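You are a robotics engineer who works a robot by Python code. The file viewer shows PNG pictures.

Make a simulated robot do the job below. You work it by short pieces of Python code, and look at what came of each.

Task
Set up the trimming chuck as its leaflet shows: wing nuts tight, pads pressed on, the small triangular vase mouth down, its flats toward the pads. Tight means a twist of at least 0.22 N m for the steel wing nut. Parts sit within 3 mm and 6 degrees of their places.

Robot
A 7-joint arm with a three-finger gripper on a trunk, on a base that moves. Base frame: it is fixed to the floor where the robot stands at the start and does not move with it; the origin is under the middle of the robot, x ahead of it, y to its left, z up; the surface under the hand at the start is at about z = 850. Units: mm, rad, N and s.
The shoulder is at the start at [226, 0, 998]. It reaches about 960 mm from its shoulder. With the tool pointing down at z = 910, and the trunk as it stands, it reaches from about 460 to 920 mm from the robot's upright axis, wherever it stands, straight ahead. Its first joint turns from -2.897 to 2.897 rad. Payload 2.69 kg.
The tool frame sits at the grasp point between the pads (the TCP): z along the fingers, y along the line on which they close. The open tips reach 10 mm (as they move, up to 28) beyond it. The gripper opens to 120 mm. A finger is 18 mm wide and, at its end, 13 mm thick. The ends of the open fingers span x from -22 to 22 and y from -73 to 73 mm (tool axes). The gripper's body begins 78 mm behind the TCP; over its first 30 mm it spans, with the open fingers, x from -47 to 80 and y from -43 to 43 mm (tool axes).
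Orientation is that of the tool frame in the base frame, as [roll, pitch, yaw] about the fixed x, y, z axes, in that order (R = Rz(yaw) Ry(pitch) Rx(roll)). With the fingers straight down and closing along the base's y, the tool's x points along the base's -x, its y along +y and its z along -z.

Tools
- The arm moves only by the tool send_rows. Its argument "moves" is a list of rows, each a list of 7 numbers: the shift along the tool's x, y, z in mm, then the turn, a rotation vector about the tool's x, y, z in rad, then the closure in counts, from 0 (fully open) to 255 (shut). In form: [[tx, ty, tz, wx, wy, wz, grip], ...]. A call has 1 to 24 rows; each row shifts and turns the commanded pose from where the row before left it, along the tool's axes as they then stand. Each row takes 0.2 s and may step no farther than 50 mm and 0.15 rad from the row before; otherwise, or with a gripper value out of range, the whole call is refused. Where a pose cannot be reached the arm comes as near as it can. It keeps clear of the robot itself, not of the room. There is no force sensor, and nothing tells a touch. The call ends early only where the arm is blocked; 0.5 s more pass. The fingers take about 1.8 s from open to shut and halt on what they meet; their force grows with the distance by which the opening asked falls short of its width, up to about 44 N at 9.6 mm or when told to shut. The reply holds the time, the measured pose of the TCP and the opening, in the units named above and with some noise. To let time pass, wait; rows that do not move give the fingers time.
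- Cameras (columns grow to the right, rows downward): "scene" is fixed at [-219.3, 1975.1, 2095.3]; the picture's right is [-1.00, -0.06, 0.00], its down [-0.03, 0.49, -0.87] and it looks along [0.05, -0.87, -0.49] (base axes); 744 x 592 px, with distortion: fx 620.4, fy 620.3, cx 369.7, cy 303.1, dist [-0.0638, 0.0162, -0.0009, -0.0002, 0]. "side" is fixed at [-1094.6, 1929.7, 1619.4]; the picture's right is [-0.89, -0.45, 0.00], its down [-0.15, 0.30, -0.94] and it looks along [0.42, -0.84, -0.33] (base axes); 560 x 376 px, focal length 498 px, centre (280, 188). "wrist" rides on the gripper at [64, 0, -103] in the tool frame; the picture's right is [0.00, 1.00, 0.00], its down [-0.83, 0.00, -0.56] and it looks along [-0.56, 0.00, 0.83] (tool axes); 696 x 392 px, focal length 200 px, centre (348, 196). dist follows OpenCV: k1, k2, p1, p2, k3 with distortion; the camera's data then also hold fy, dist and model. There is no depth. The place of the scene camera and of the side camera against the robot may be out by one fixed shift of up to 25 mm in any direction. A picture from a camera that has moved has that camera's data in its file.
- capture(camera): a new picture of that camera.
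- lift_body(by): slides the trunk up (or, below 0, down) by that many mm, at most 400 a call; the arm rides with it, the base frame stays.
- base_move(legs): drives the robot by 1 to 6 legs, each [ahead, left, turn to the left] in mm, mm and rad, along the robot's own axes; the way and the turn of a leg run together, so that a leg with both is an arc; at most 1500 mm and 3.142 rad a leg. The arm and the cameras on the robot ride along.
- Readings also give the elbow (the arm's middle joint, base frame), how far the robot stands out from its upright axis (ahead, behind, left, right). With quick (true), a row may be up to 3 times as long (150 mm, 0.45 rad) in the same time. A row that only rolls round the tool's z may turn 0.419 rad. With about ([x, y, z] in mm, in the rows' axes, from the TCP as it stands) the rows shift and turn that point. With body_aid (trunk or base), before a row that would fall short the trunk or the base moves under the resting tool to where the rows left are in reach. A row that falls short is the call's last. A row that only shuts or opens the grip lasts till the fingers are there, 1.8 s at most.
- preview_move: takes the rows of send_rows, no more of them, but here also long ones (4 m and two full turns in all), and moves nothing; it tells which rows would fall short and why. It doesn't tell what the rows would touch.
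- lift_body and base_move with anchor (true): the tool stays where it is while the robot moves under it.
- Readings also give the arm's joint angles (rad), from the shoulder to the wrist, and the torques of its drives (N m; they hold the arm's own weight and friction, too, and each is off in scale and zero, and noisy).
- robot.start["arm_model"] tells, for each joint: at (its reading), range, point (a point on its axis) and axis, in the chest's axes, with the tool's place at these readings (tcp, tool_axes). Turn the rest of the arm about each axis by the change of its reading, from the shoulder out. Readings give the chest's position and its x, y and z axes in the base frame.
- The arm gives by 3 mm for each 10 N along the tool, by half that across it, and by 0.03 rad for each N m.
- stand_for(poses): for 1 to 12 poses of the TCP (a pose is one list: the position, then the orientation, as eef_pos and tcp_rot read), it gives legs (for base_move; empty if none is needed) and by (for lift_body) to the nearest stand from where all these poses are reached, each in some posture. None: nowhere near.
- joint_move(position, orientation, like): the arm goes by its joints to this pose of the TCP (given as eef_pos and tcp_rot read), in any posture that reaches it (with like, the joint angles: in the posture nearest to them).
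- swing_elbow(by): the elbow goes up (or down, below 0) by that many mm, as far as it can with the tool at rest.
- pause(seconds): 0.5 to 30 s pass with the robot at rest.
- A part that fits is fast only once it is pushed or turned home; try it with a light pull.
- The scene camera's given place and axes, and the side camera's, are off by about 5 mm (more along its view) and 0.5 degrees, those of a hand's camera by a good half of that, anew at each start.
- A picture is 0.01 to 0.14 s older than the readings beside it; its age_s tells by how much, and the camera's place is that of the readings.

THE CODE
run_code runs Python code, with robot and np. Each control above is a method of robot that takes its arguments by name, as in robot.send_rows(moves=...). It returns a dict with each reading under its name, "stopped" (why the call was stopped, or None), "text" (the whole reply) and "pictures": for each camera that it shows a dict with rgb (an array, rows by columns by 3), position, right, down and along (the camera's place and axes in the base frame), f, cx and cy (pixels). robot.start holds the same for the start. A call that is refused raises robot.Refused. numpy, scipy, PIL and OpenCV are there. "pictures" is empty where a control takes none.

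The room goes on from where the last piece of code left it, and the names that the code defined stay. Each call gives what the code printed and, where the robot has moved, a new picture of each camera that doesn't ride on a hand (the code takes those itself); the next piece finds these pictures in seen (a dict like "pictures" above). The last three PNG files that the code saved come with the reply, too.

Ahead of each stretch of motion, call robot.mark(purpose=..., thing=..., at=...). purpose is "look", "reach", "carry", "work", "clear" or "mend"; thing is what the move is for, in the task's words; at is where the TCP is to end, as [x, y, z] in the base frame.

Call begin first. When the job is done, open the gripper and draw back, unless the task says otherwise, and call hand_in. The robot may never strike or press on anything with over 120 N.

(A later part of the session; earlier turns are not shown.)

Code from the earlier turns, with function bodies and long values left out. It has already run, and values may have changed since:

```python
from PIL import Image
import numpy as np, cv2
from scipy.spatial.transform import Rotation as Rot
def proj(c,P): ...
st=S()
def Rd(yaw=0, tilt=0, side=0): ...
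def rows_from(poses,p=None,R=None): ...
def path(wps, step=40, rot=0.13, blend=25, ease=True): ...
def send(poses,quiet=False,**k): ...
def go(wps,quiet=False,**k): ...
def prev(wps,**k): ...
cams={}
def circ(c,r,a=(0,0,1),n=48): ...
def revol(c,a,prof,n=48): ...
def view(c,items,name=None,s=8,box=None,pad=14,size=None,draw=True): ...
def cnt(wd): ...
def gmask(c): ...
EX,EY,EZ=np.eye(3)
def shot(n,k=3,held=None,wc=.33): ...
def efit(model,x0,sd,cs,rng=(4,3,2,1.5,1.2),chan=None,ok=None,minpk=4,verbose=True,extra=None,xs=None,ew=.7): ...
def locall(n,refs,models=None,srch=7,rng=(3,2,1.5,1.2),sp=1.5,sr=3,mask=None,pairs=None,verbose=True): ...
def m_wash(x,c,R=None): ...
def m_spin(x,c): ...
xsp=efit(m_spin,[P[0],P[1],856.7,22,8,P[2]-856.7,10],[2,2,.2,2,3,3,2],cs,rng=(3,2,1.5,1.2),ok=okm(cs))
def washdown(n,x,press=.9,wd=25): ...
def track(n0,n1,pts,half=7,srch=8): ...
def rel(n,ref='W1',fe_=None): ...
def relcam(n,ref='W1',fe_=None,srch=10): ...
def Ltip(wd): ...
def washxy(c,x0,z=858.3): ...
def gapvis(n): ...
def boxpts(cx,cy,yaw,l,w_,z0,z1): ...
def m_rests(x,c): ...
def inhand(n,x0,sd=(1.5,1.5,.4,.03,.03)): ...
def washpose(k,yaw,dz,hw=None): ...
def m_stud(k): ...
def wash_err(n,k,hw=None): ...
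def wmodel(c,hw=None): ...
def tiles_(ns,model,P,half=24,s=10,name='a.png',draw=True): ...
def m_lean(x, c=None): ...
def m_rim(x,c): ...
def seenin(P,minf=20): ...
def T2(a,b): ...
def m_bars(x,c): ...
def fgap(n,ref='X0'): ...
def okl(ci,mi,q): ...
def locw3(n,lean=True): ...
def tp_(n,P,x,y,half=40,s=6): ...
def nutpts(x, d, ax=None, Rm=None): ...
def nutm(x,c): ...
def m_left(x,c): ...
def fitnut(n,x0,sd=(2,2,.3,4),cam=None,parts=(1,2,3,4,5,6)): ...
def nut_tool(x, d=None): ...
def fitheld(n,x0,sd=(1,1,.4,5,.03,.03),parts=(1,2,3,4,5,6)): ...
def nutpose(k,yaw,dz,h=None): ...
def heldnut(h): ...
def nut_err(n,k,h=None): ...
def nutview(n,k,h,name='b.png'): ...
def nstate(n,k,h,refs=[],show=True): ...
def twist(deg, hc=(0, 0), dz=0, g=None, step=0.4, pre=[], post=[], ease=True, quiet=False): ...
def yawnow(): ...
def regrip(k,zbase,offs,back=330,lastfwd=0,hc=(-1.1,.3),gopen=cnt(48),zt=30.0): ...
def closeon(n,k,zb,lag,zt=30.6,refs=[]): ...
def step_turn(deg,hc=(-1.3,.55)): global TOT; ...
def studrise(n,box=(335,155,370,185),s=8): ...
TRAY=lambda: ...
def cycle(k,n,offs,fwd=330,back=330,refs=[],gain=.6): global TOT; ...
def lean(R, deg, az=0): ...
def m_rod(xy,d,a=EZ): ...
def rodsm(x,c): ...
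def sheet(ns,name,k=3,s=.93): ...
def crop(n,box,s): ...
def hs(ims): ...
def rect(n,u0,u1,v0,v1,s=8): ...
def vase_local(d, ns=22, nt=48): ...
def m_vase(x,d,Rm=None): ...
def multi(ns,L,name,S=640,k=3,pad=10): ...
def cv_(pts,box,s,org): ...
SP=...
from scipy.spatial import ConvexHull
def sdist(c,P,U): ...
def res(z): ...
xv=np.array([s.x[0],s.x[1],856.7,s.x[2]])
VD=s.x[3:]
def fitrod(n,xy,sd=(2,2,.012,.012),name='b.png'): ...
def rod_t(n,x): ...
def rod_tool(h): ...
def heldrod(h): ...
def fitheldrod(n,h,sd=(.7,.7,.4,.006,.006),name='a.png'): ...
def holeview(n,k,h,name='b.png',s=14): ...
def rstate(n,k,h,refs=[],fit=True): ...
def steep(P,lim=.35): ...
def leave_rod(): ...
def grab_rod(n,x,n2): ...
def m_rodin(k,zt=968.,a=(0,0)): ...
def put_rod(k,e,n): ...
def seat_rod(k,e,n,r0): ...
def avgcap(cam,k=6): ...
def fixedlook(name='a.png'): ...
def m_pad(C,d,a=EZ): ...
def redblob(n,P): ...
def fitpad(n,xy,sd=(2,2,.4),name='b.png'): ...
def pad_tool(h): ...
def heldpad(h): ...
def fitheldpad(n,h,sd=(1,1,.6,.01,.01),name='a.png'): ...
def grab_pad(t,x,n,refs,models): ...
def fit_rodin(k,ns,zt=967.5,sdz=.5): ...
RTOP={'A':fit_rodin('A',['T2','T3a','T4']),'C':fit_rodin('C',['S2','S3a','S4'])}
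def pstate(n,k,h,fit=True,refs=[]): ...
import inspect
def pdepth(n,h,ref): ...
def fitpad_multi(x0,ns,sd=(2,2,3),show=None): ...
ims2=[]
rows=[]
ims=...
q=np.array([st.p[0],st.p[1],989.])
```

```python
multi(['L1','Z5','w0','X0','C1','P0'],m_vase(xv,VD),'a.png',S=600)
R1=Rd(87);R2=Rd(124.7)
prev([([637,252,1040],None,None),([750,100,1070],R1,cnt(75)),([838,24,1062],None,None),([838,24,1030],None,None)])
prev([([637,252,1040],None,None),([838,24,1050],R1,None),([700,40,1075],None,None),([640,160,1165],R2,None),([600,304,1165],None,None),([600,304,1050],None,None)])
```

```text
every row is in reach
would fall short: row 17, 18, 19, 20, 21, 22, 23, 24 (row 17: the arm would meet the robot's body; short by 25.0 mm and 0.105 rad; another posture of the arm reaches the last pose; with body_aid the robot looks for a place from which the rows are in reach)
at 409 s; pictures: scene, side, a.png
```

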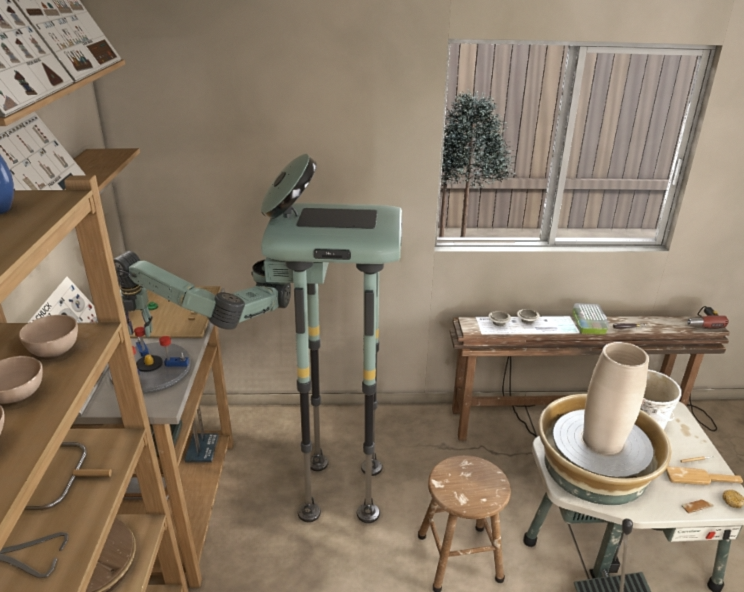

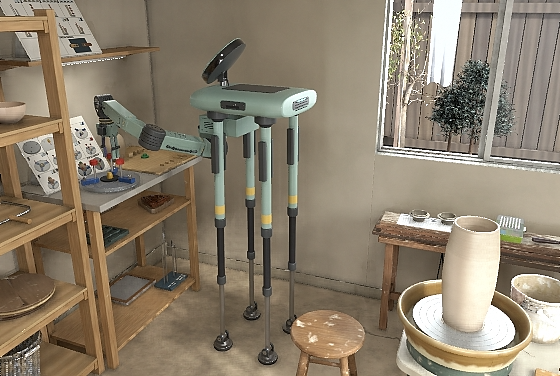

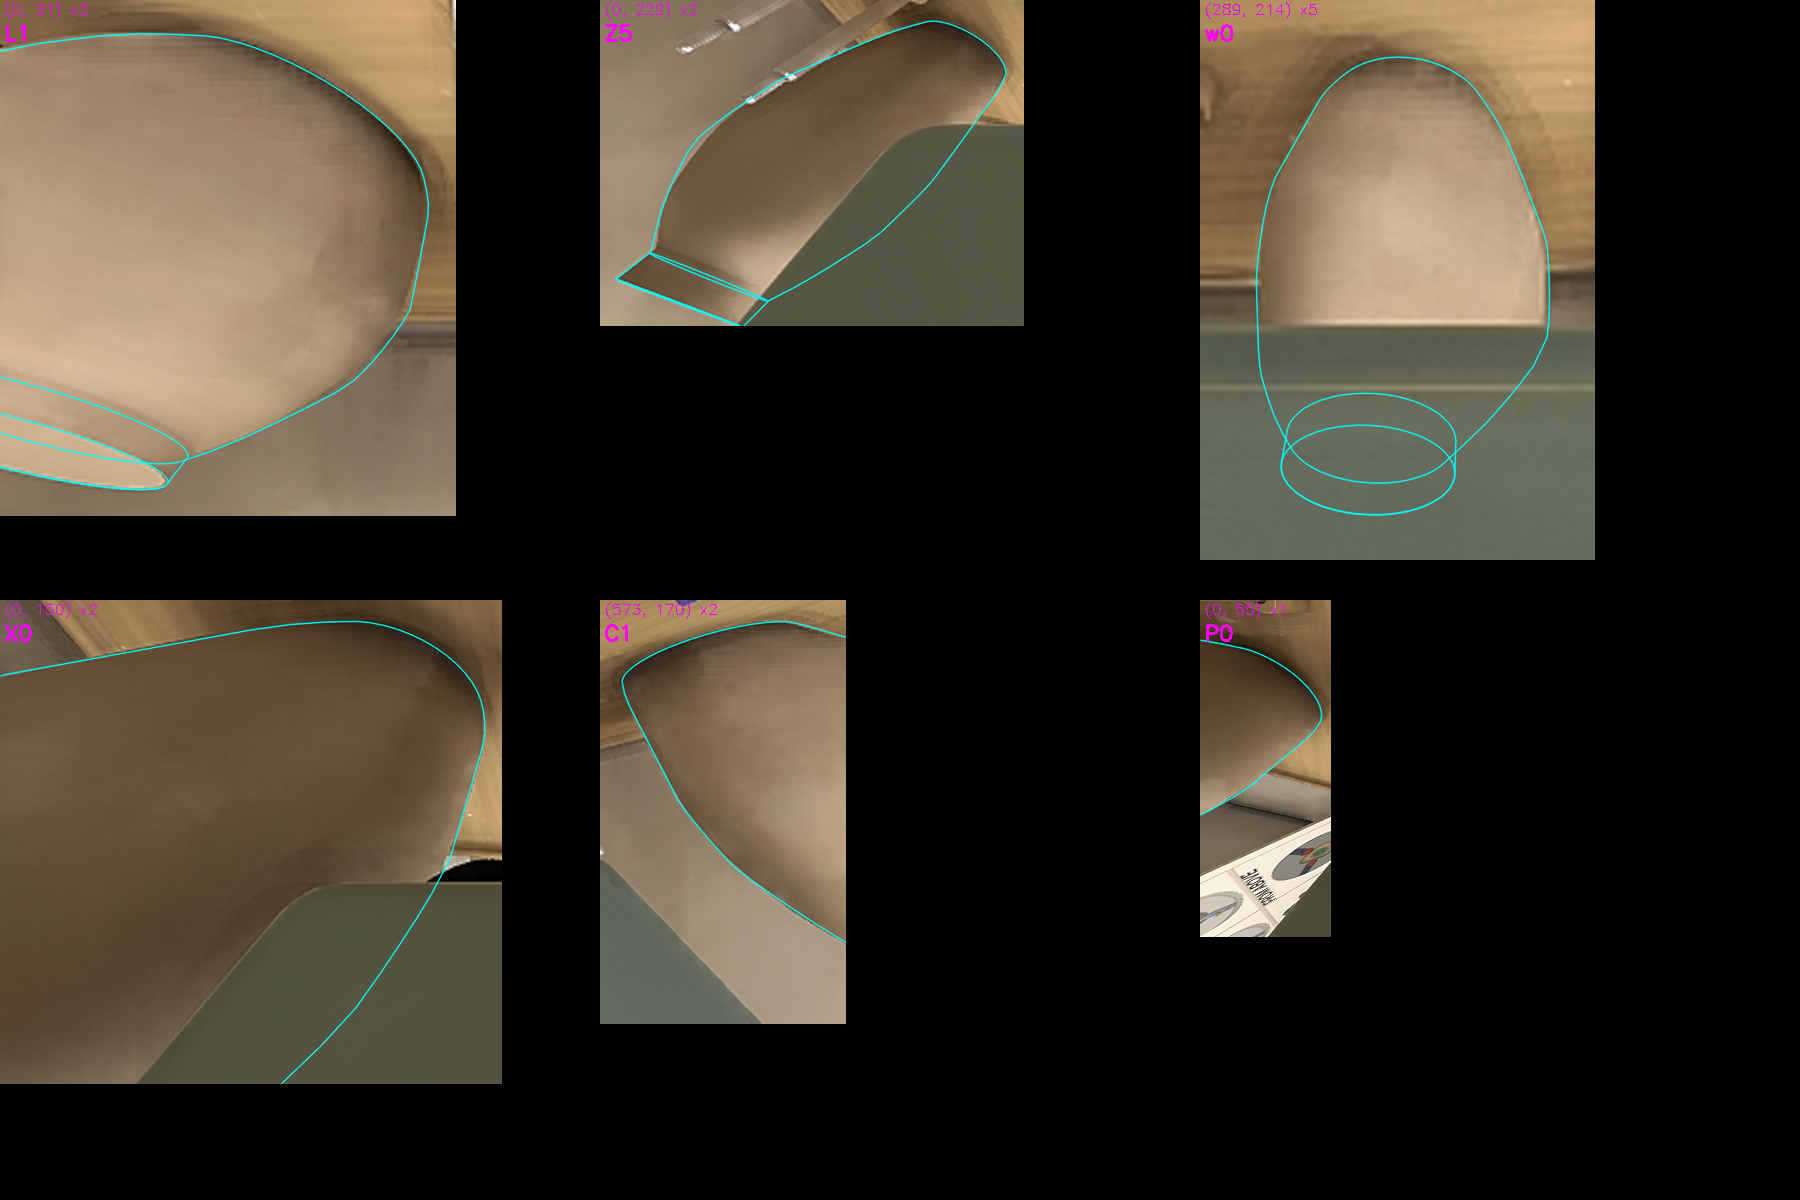

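```python
def prev2(wps,**k):
    ps=path(wps,**k)
    if len(ps)>24: ps=[ps[i] for i in np.unique(np.linspace(0,len(ps)-1,24).round().astype(int))]
    t=robot.preview_move(moves=rows_from(ps))['text'];import re
    m=re.search(r'\(row (\d+)',t);print(t[:260],'->',ps[int(m.group(1))-1][0].round(0) if m else '')
print(st.last['text'][:1500])
for z in (1120,1140,1155,1170,1200):
    print(z,end=' ');prev2([([637,252,1040],None,None),([600,304,z],R2,None)],step=15)
for w in ([[720,60,1075],[700,200,1110],[660,270,1160]],[[720,60,1075],[730,200,1160],[680,280,1165]],[[720,60,1060],[680,150,1080],[660,180,1160]]):
    prev2([([637,252,1040],None,None),([838,24,1050],R1,None),(w[0],None,None),(w[1],None,None),(w[2],R2,None),([600,304,1165],None,None),([600,304,1050],None,None)])
```

```text
clock: 408.5
eef_pos: [635.3, 254.3, 986.5]
tcp_rot: [-3.139, -0.005, -1.494]
gripper_width: 48.6
joint angles: [-1.45, 1.869, 1.246, 1.684, 1.22, 1.841, 1.161]
joint torques: [1.01, 14.48, -8.93, -4.44, -0.02, 0.31, -0.22]
elbow: [298.9, 332.5, 1116.3]
joints allow a turn about the tool's z of: [1.745, -0.873]
trunk travel left (down, up): [-575.0, 38.0]
robot x, y, heading: [-1.7, 0.5, 0.001]
stands out: [682.0, 306.0, 403.0, 306.0]
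chest position: [126.1, -0.4, 997.1]
chest axes: [[1.0, 0.0, 0.0001], [0.0, 1.0, 0.0001], [-0.0001, -0.0001, 1.0]]
1120 would fall short: row 9, 10, 11, 12 (row 9: the arm would meet the robot's body; short by 5.0 mm and 0.035 rad; another posture of the arm reaches the last pose; with body_aid the robot looks for a place from which the rows are in reach) -> [ 613.  286. 1093.]
1140 would fall short: row 9, 10, 11, 12, 13 (row 9: the arm would meet the robot's body; short by 10.0 mm and 0.035 rad; another posture of the arm reaches the last pose; with body_aid the robot looks for a place from which the rows are in reach) -> [ 615.  282. 1098.]
1155 would fall short: row 9, 10, 11, 12, 13, 14 (row 9: the arm would meet the robot's body; short by 9.0 mm and 0.035 rad; no clear posture reaches the last pose from here; it does with the base 100.0 mm ahead and 0.0 to the left; it does with the tool turned by  -> [ 618.  279. 1100.]
1170 would fall short: row 9, 10, 11, 12, 13, 14, 15 (row 9: the arm would meet the robot's body; short by 10.0 mm and 0.035 rad; no clear posture reaches the last pose from here; it does with the base 212.0 mm ahead and 212.0 to the left; it does with the tool tur -> [ 620.  276. 1101.]
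1200 would fall short: row 8, 9, 10, 11, 12, 13, 14, 15, 16 (row 8: the arm would meet the robot's body; short by 4.0 mm and 0.017 rad; no clear posture reaches the last pose from here; it does with the tool turned by [0.14, -0.209, 0.0] rad about the base axes; wi -> [ 624.  270. 1096.]
would fall short: row 18, 19, 20, 21, 22, 23, 24 (row 18: the arm would meet the robot's body; short by 20.0 mm and 0.14 rad; another posture of the arm reaches the last pose; with body_aid the robot looks for a place from which the rows are in reach) -> [ 674.  246. 1143.]
would fall short: row 15, 16, 17, 18, 19, 20, 21, 22, 23, 24 (row 15: joint 2, 6 at its end (1 is at the shoulder); short by 22.0 mm and 0.017 rad; another posture of the arm reaches the last pose; with body_aid the robot looks for a place from which the rows  -> [ 728.  189. 1153.]
would fall short: row 17, 18, 19, 20, 21, 22, 23, 24 (row 17: the arm would meet the robot's body; short by 9.0 mm and 0.07 rad; another posture of the arm reaches the last pose; with body_aid the robot looks for a place from which the rows are in reach) -> [ 664.  174. 1143.]
at 409 s; pictures: scene, side
```

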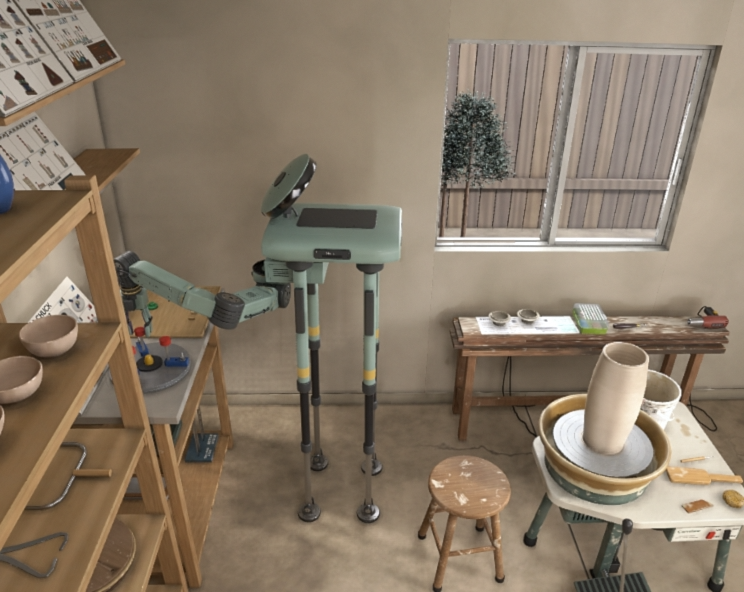

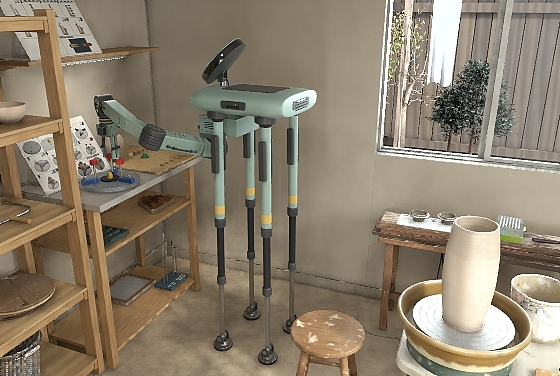

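```python
am=robot.start['arm_model'];print(am)
def rpy(R): return Rot.from_matrix(R).as_euler('xyz').round(4).tolist()
for yaw in (4.7,64.7,124.7,184.7,244.7):
    print(yaw,robot.stand_for(poses=[[600,304,1160]+rpy(Rd(yaw)),[600,304,1050]+rpy(Rd(yaw)),[838,24,1030]+rpy(Rd(yaw-38))])['text'])
```

```text
{'at': [-1.30324, 1.98584, 0.95574, 1.92807, 0.92572, 1.93208, 2.2616], 'range': [[-2.86234, 2.86234], [-1.15192, 2.16421], [-2.56563, 2.56563], [0.03491, 2.56563], [-2.86234, 2.86234], [-2.00713, 2.00713], [-3.00197, 3.00197]], 'point': [[100.0, 0.0, 100.0], [100.0, 0.0, 0.0], [126.1, 95.3, 43.5], [212.7, 302.2, 163.8], [298.3, 242.8, 224.4], [444.2, 66.3, 310.9], [444.2, 66.3, 240.9]], 'axis': [[0.0, 0.0, -1.0], [0.9644, -0.2644, 0.0], [0.242, 0.8825, 0.4032], [0.6435, 0.1651, -0.7474], [0.5957, -0.7211, 0.3537], [0.771, 0.6369, 0.0], [0.0001, -0.0002, -1.0]], 'slides': [False, False, False, False, False, False, False], 'tcp': [444.2, 66.3, 75.6], 'tool_axes': [[-1.0, 0.0003, -0.0001], [0.0003, 1.0, -0.0002], [0.0001, -0.0002, -1.0]]}
4.7 legs: [[150.0, 75.0, 0.0]]
by: 0.0
64.7 legs: [[150.0, 75.0, 0.0]]
by: 0.0
124.7 legs: [[150.0, 75.0, 0.0]]
by: 0.0
184.7 legs: [[150.0, 75.0, 0.0]]
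by: 0.0
244.7 legs: [[150.0, 75.0, 0.0]]
by: 0.0
at 409 s; pictures: scene, side
```

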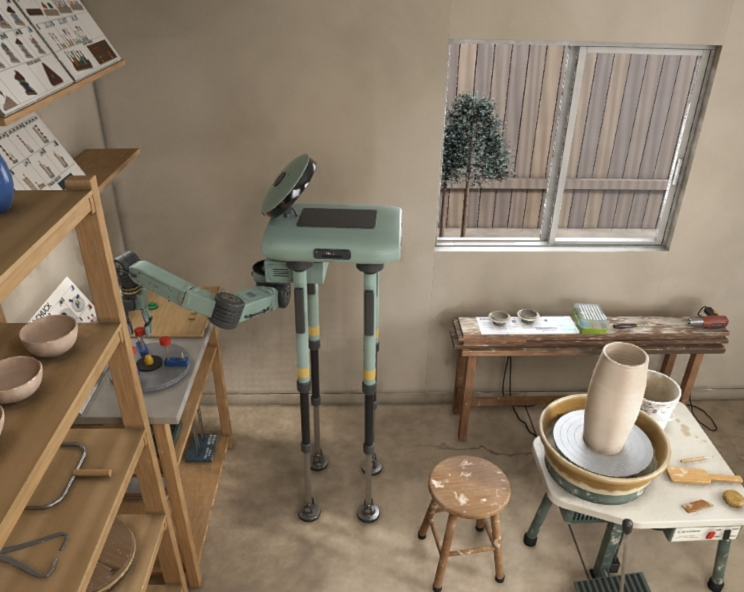

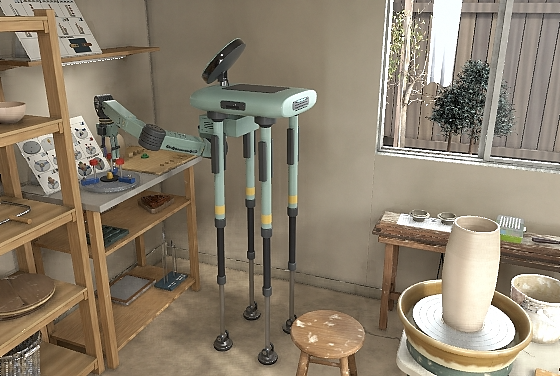

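```python
for tl in (10,15,20,25):
    for yw in (138,):
        Ra=Rd(yw,-tl);Rb=Rd(yw+38,-tl)
        print(tl,yw,Ra[:,2].round(2),end=' ')
        prev2([([637,252,1040],None,None),([750,100,1070],Ra,cnt(75)),([832,29,1062],None,None),([832,29,1028],None,None),([832,29,1050],None,None),([700,50,1075],None,None),([620,170,1160],Rb,None),([593,304,1160],None,None),([593,304,1048],None,None)])
```

```text
10 138 [ 0.13 -0.12 -0.98] would fall short: row 19, 20, 21 (row 19: the arm would meet the robot's body; short by 27.0 mm and 0.0 rad; another posture of the arm reaches the last pose; with body_aid the robot looks for a place from which the rows are in reach) -> [ 613.  205. 1160.]
15 138 [ 0.19 -0.17 -0.97] every row is in reach -> 
20 138 [ 0.25 -0.23 -0.94] every row is in reach -> 
25 138 [ 0.31 -0.28 -0.91] every row is in reach ->
at 409 s; pictures: scene, side
```

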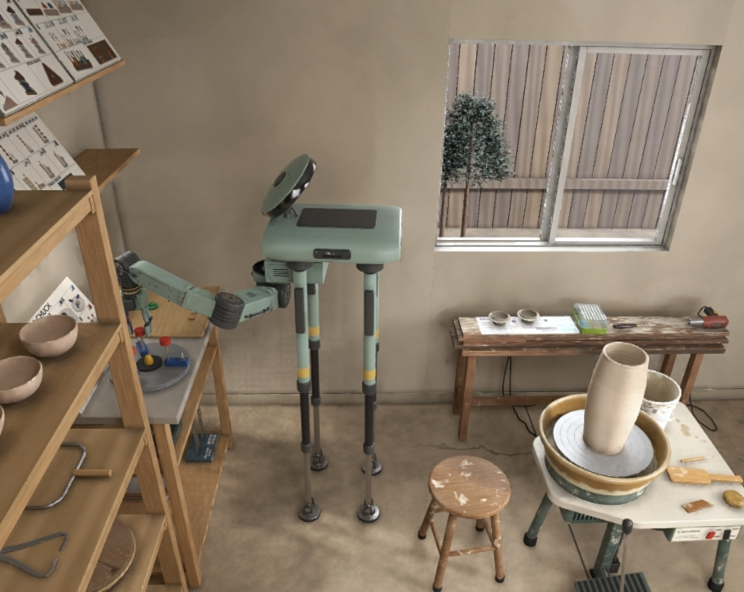

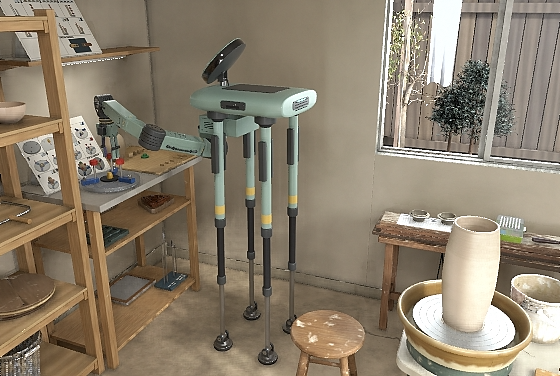

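```python
Ra=Rd(140,-18)
robot.mark(purpose='reach',thing='vase',at=[832,29,1028])
p=st.p.copy()
go([([p[0],p[1],1034],None,None),([772,80,1085],Ra,cnt(74))],step=42,blend=16)
c=shot('V0');locall('V0',[],models=m_spin(xsp,None))
hov=np.array([xv[0],xv[1],1012.5+26])-Ra@np.array([0,0,27.])
print(hov)
go([(hov+[0,0,10],None,None),(hov,None,None)],step=35,blend=8)
c=shot('V1');locall('V1',['V0'],models=m_spin(xsp,None))
Image.fromarray(np.vstack([view(cams[n],m_vase(xv,VD),s=2,box=(0,0,696,392)) for n in ('V0','V1')])).save('a.png')
```

```text
t 410.9 pos [772.5, 81.8, 1084.1] err [ 0.5  1.8 -0.9] rot err [ 1. -2. -2.] w 74.1 stop None
   q [-1.042, 1.977, 1.192, 1.412, 1.145, 1.669, 0.159] tq [0.28, 14.92, -8.67, -4.78, -0.13, -0.45, -0.16] elbow [419.6, 264.1, 1151.7]
matches 0 pts-only d [0. 0. 0. 0. 0. 0.] joint d [ 0.96 -0.08  0.01 -0.24 -0.75  0.68] med None
V0 tp [ 773.12   81.2  1084.29] vs cmd [ 1.12  1.2  -0.71] [ 0.3 -2.9  0.6] vs tcp [ 0.6 -0.6  0.2] vs cam [ 1.1 -0.8  0.5]
[ 831.295   29.488 1064.179]
t 412.0 pos [832.3, 27.9, 1060.7] err [ 1.005 -1.588 -3.479] rot err [ 1. -0. -2.] w 74.1 stop None
   q [-0.824, 1.97, 1.302, 1.251, 1.204, 1.623, 0.148] tq [0.1, 17.24, -8.65, -3.8, -0.16, -0.45, -0.15] elbow [474.8, 218.4, 1147.7]
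matches 81 pts-only d [ 0.92 -2.13 -0.05 -0.99 -0.84 -0.49] joint d [ 0.92 -2.12 -0.05 -1.   -0.82 -0.49] med 0.2
V1 tp [ 832.8    26.68 1061.65] vs cmd [ 1.51 -2.81 -2.52] [-1.2 -1.5 -1.6] vs tcp [ 0.5 -1.2  1. ] vs cam [ 0.7 -2.4  1.4]
at 412 s; pictures: scene, side, a.png
```

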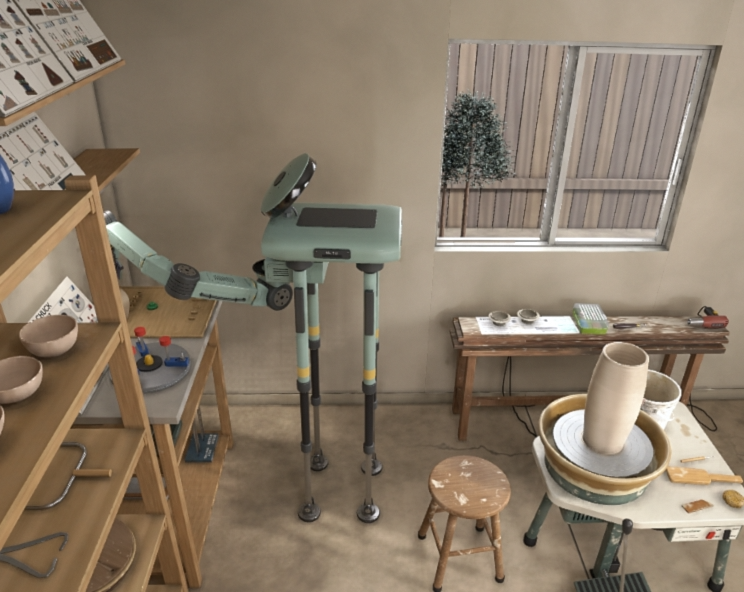

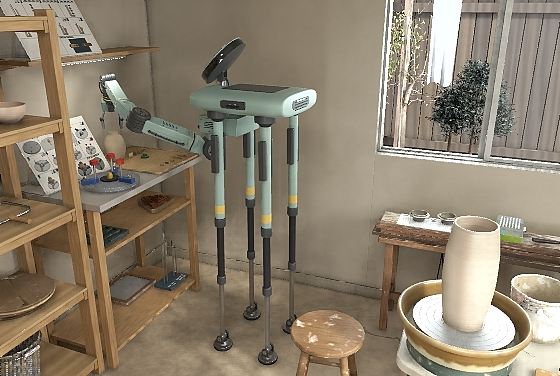

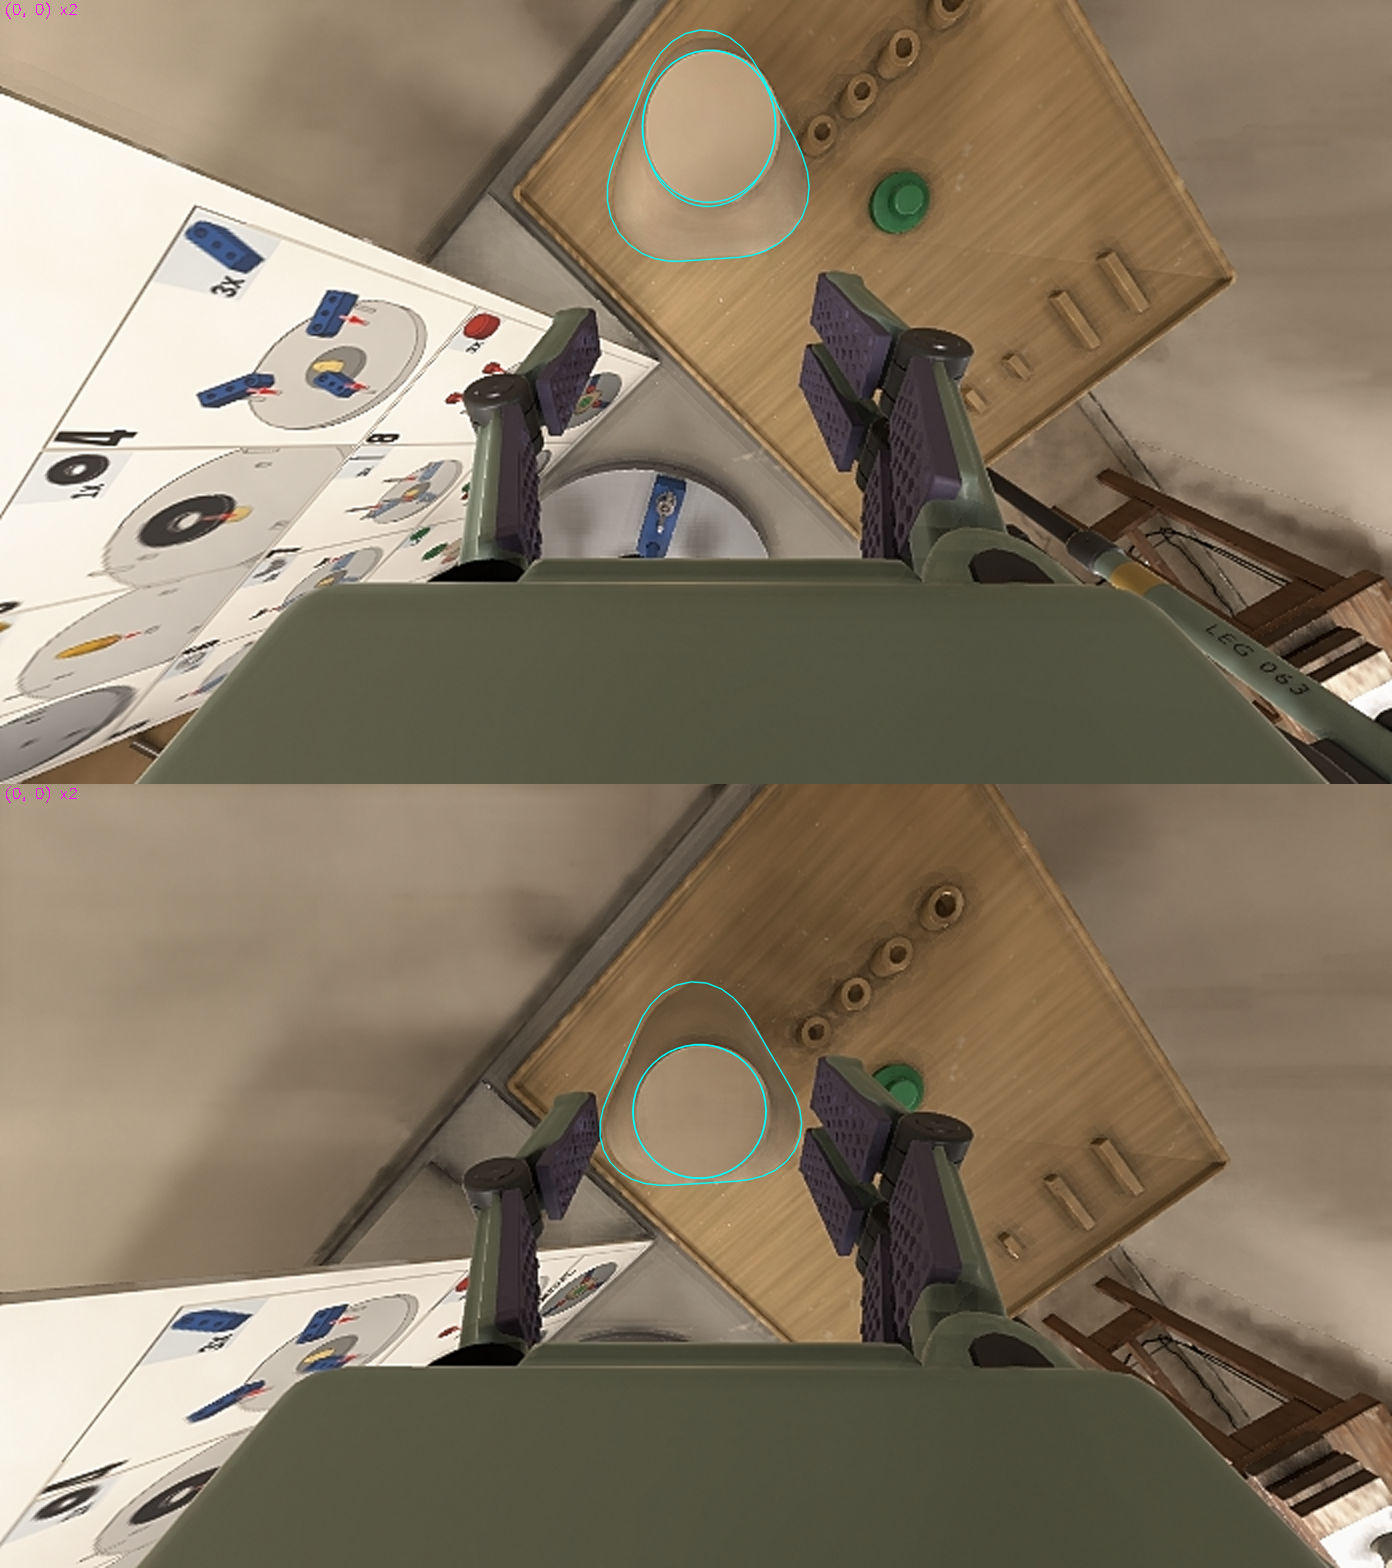

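```python
def pair(n,L,s,box=None,pad=14,enh=False):
    c=cams[n];a=view(c,L,s=s,box=box,pad=pad);b=view(c,L,s=s,box=box,pad=pad,draw=False)
    if enh:
        f=b.astype(float);br=f[...,2]/(f[...,0]+1);lo,hi=np.percentile(br,[3,97]);b=np.repeat((np.clip((br-lo)/(hi-lo),0,1)*255).astype(np.uint8)[...,None],3,2)
    return np.hstack([a,b])
L=m_vase(xv,VD)
Image.fromarray(pair('V0',L,7)).save('a.png');Image.fromarray(pair('V1',L,7)).save('b.png');Image.fromarray(pair('V1',L,7,enh=True)).save('c.png')
```

```text
at 412 s; pictures: a.png, b.png, c.png
```

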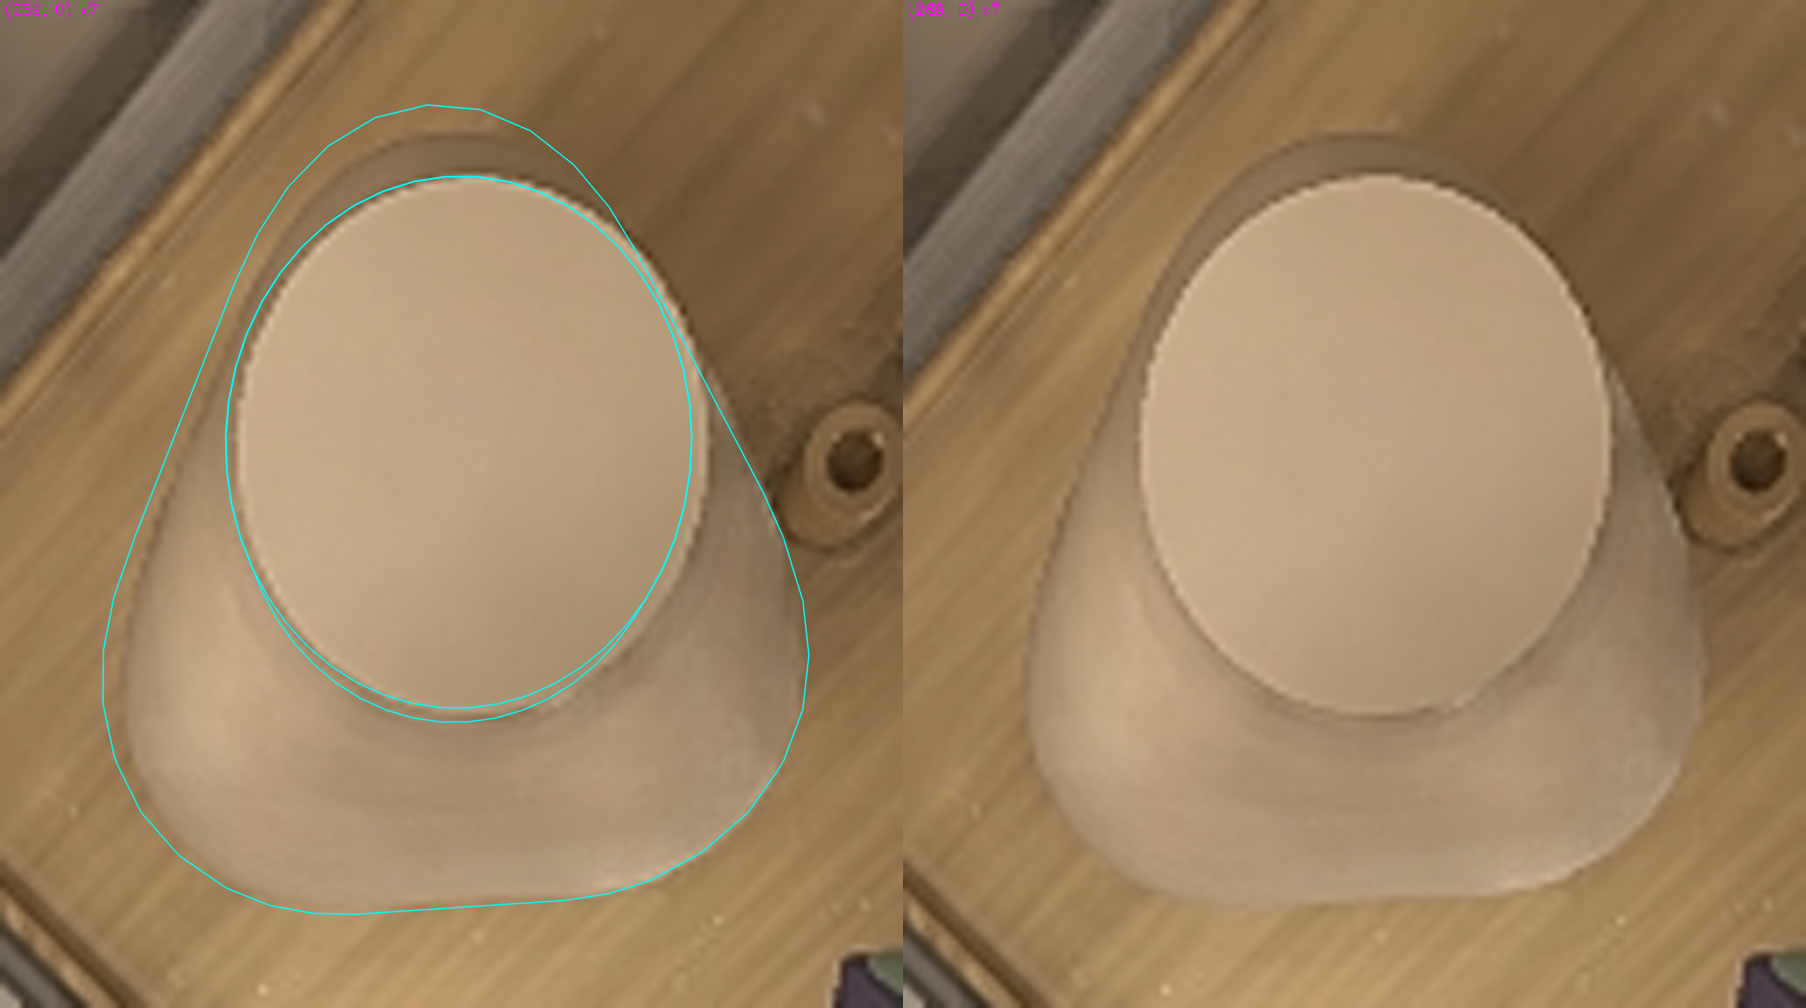

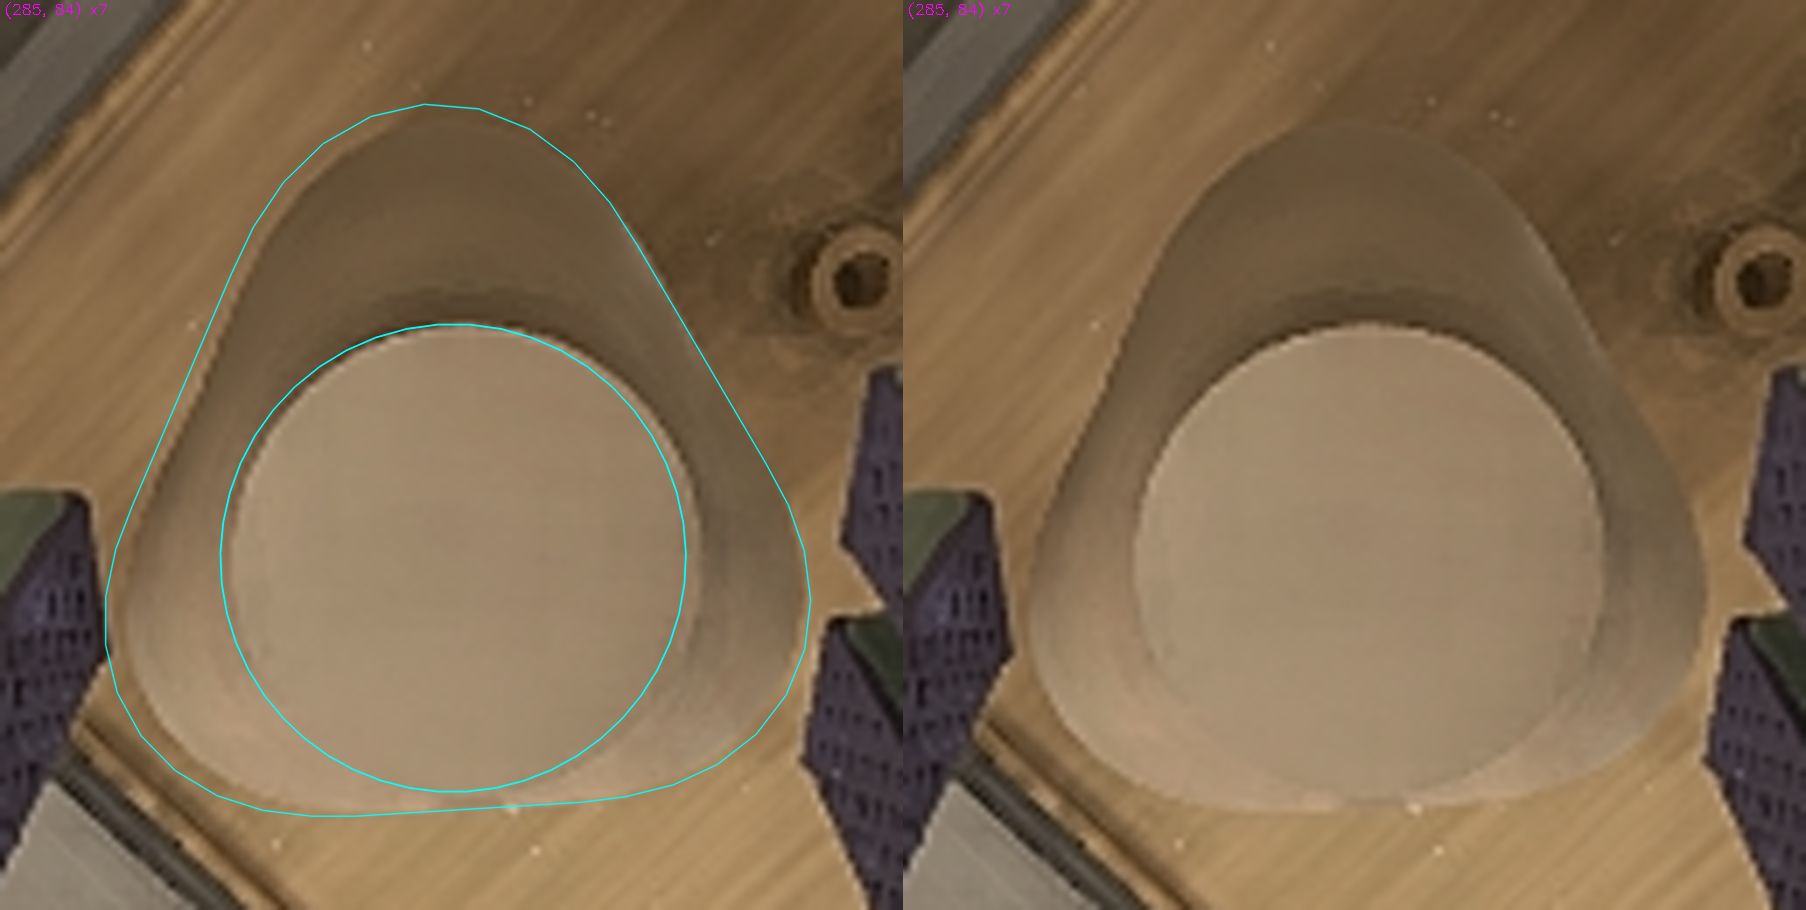

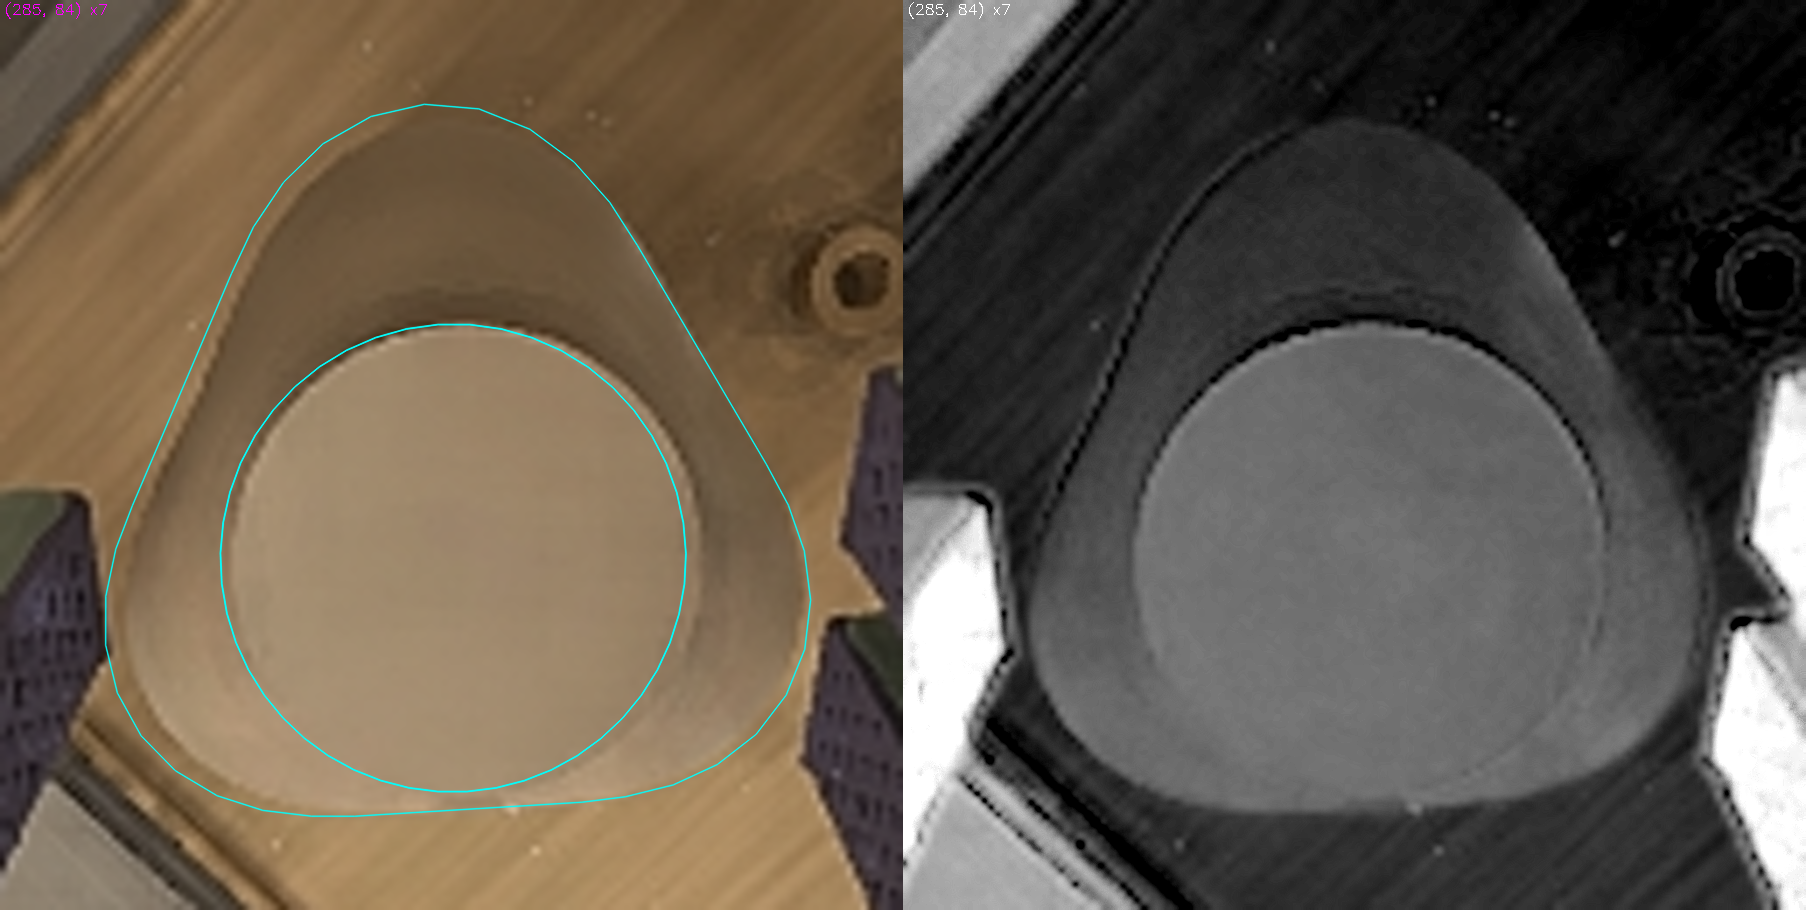

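```python
cs=[cams['V0'],cams['V1']]
xf=efit(lambda x,c:[('loop',circ(x[:3],x[3],n=72))],[836.7,23,1012.5,28],[3,3,2,1.5],cs,rng=(3,2,1.5,1.2),minpk=4)
ns=['V0','V1','L1','Z5','w0','X0','X3','C1','C4','P0']
cs=[cams[n] for n in ns];mk=[gmask({**c,'held':None}) for c in cs]
def mv(x,c,nt=72,ns_=30):
    d=np.r_[xf[2]-856.7,x[3],xf[3],x[4:11],x[11:18]];b,f,top=vase_local(d,ns_,nt);Q=Rot.from_euler('z',x[2],degrees=True).as_matrix()
    return [('hull',b.reshape(-1,3)@Q.T+[x[0],x[1],856.7])]
fp=[ConvexHull(proj(c,revol([xf[0],xf[1],xf[2]-12],EZ,[(0,xf[3]+1.),(12,xf[3]+1.)]))).equations if ((xf[:3]-c['position'])@c['along'])>45 else None for c in cs]
def okv(ci,mi,q):
    if not mk[ci][int(q[1]),int(q[0])]: return False
    return fp[ci] is None or (fp[ci][:,:2]@q+fp[ci][:,2]).max()>1
x0=np.r_[xf[0],xf[1],202.5,10.2,36.3,43,48,51.5,50.5,42.5,27.8,.02,.08,.13,.14,.13,.09,0]
sd=np.r_[.5,.5,5,1,[3]*6,.5,[.04]*6,.01]
ex=lambda x:np.r_[np.diff(x[4:11],3)/1.5,np.diff(x[11:18],3)/.015]
xb_=efit(mv,x0,sd,cs,rng=(4,3,2,1.5,1.2),chan=[-.55,0,1.],minpk=2.5,ok=okv,extra=ex)
multi(ns[:6],lambda c:mv(xb_,c),'a.png',S=600)
Image.fromarray(pair('V1',mv(xb_,None)+[('loop',circ(xf[:3],xf[3],n=72))],7)).save('b.png')
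```

```text
fit [ 836.308   23.098 1012.668   28.111] 
  sd [0.045 0.047 0.193 0.042] n 435 medres 0.1
fit [837.113  23.785 202.358  10.636  35.704  44.132  48.814  52.985  51.231  43.362  27.409   0.011   0.076   0.117   0.141   0.131   0.082  -0.001] 
  sd [0.039 0.03  0.137 0.461 0.054 0.064 0.112 0.077 0.079 0.246 0.399 0.002 0.002 0.003 0.002 0.002 0.003 0.007] n 2607 medres 0.28
at 412 s; pictures: a.png, b.png
```

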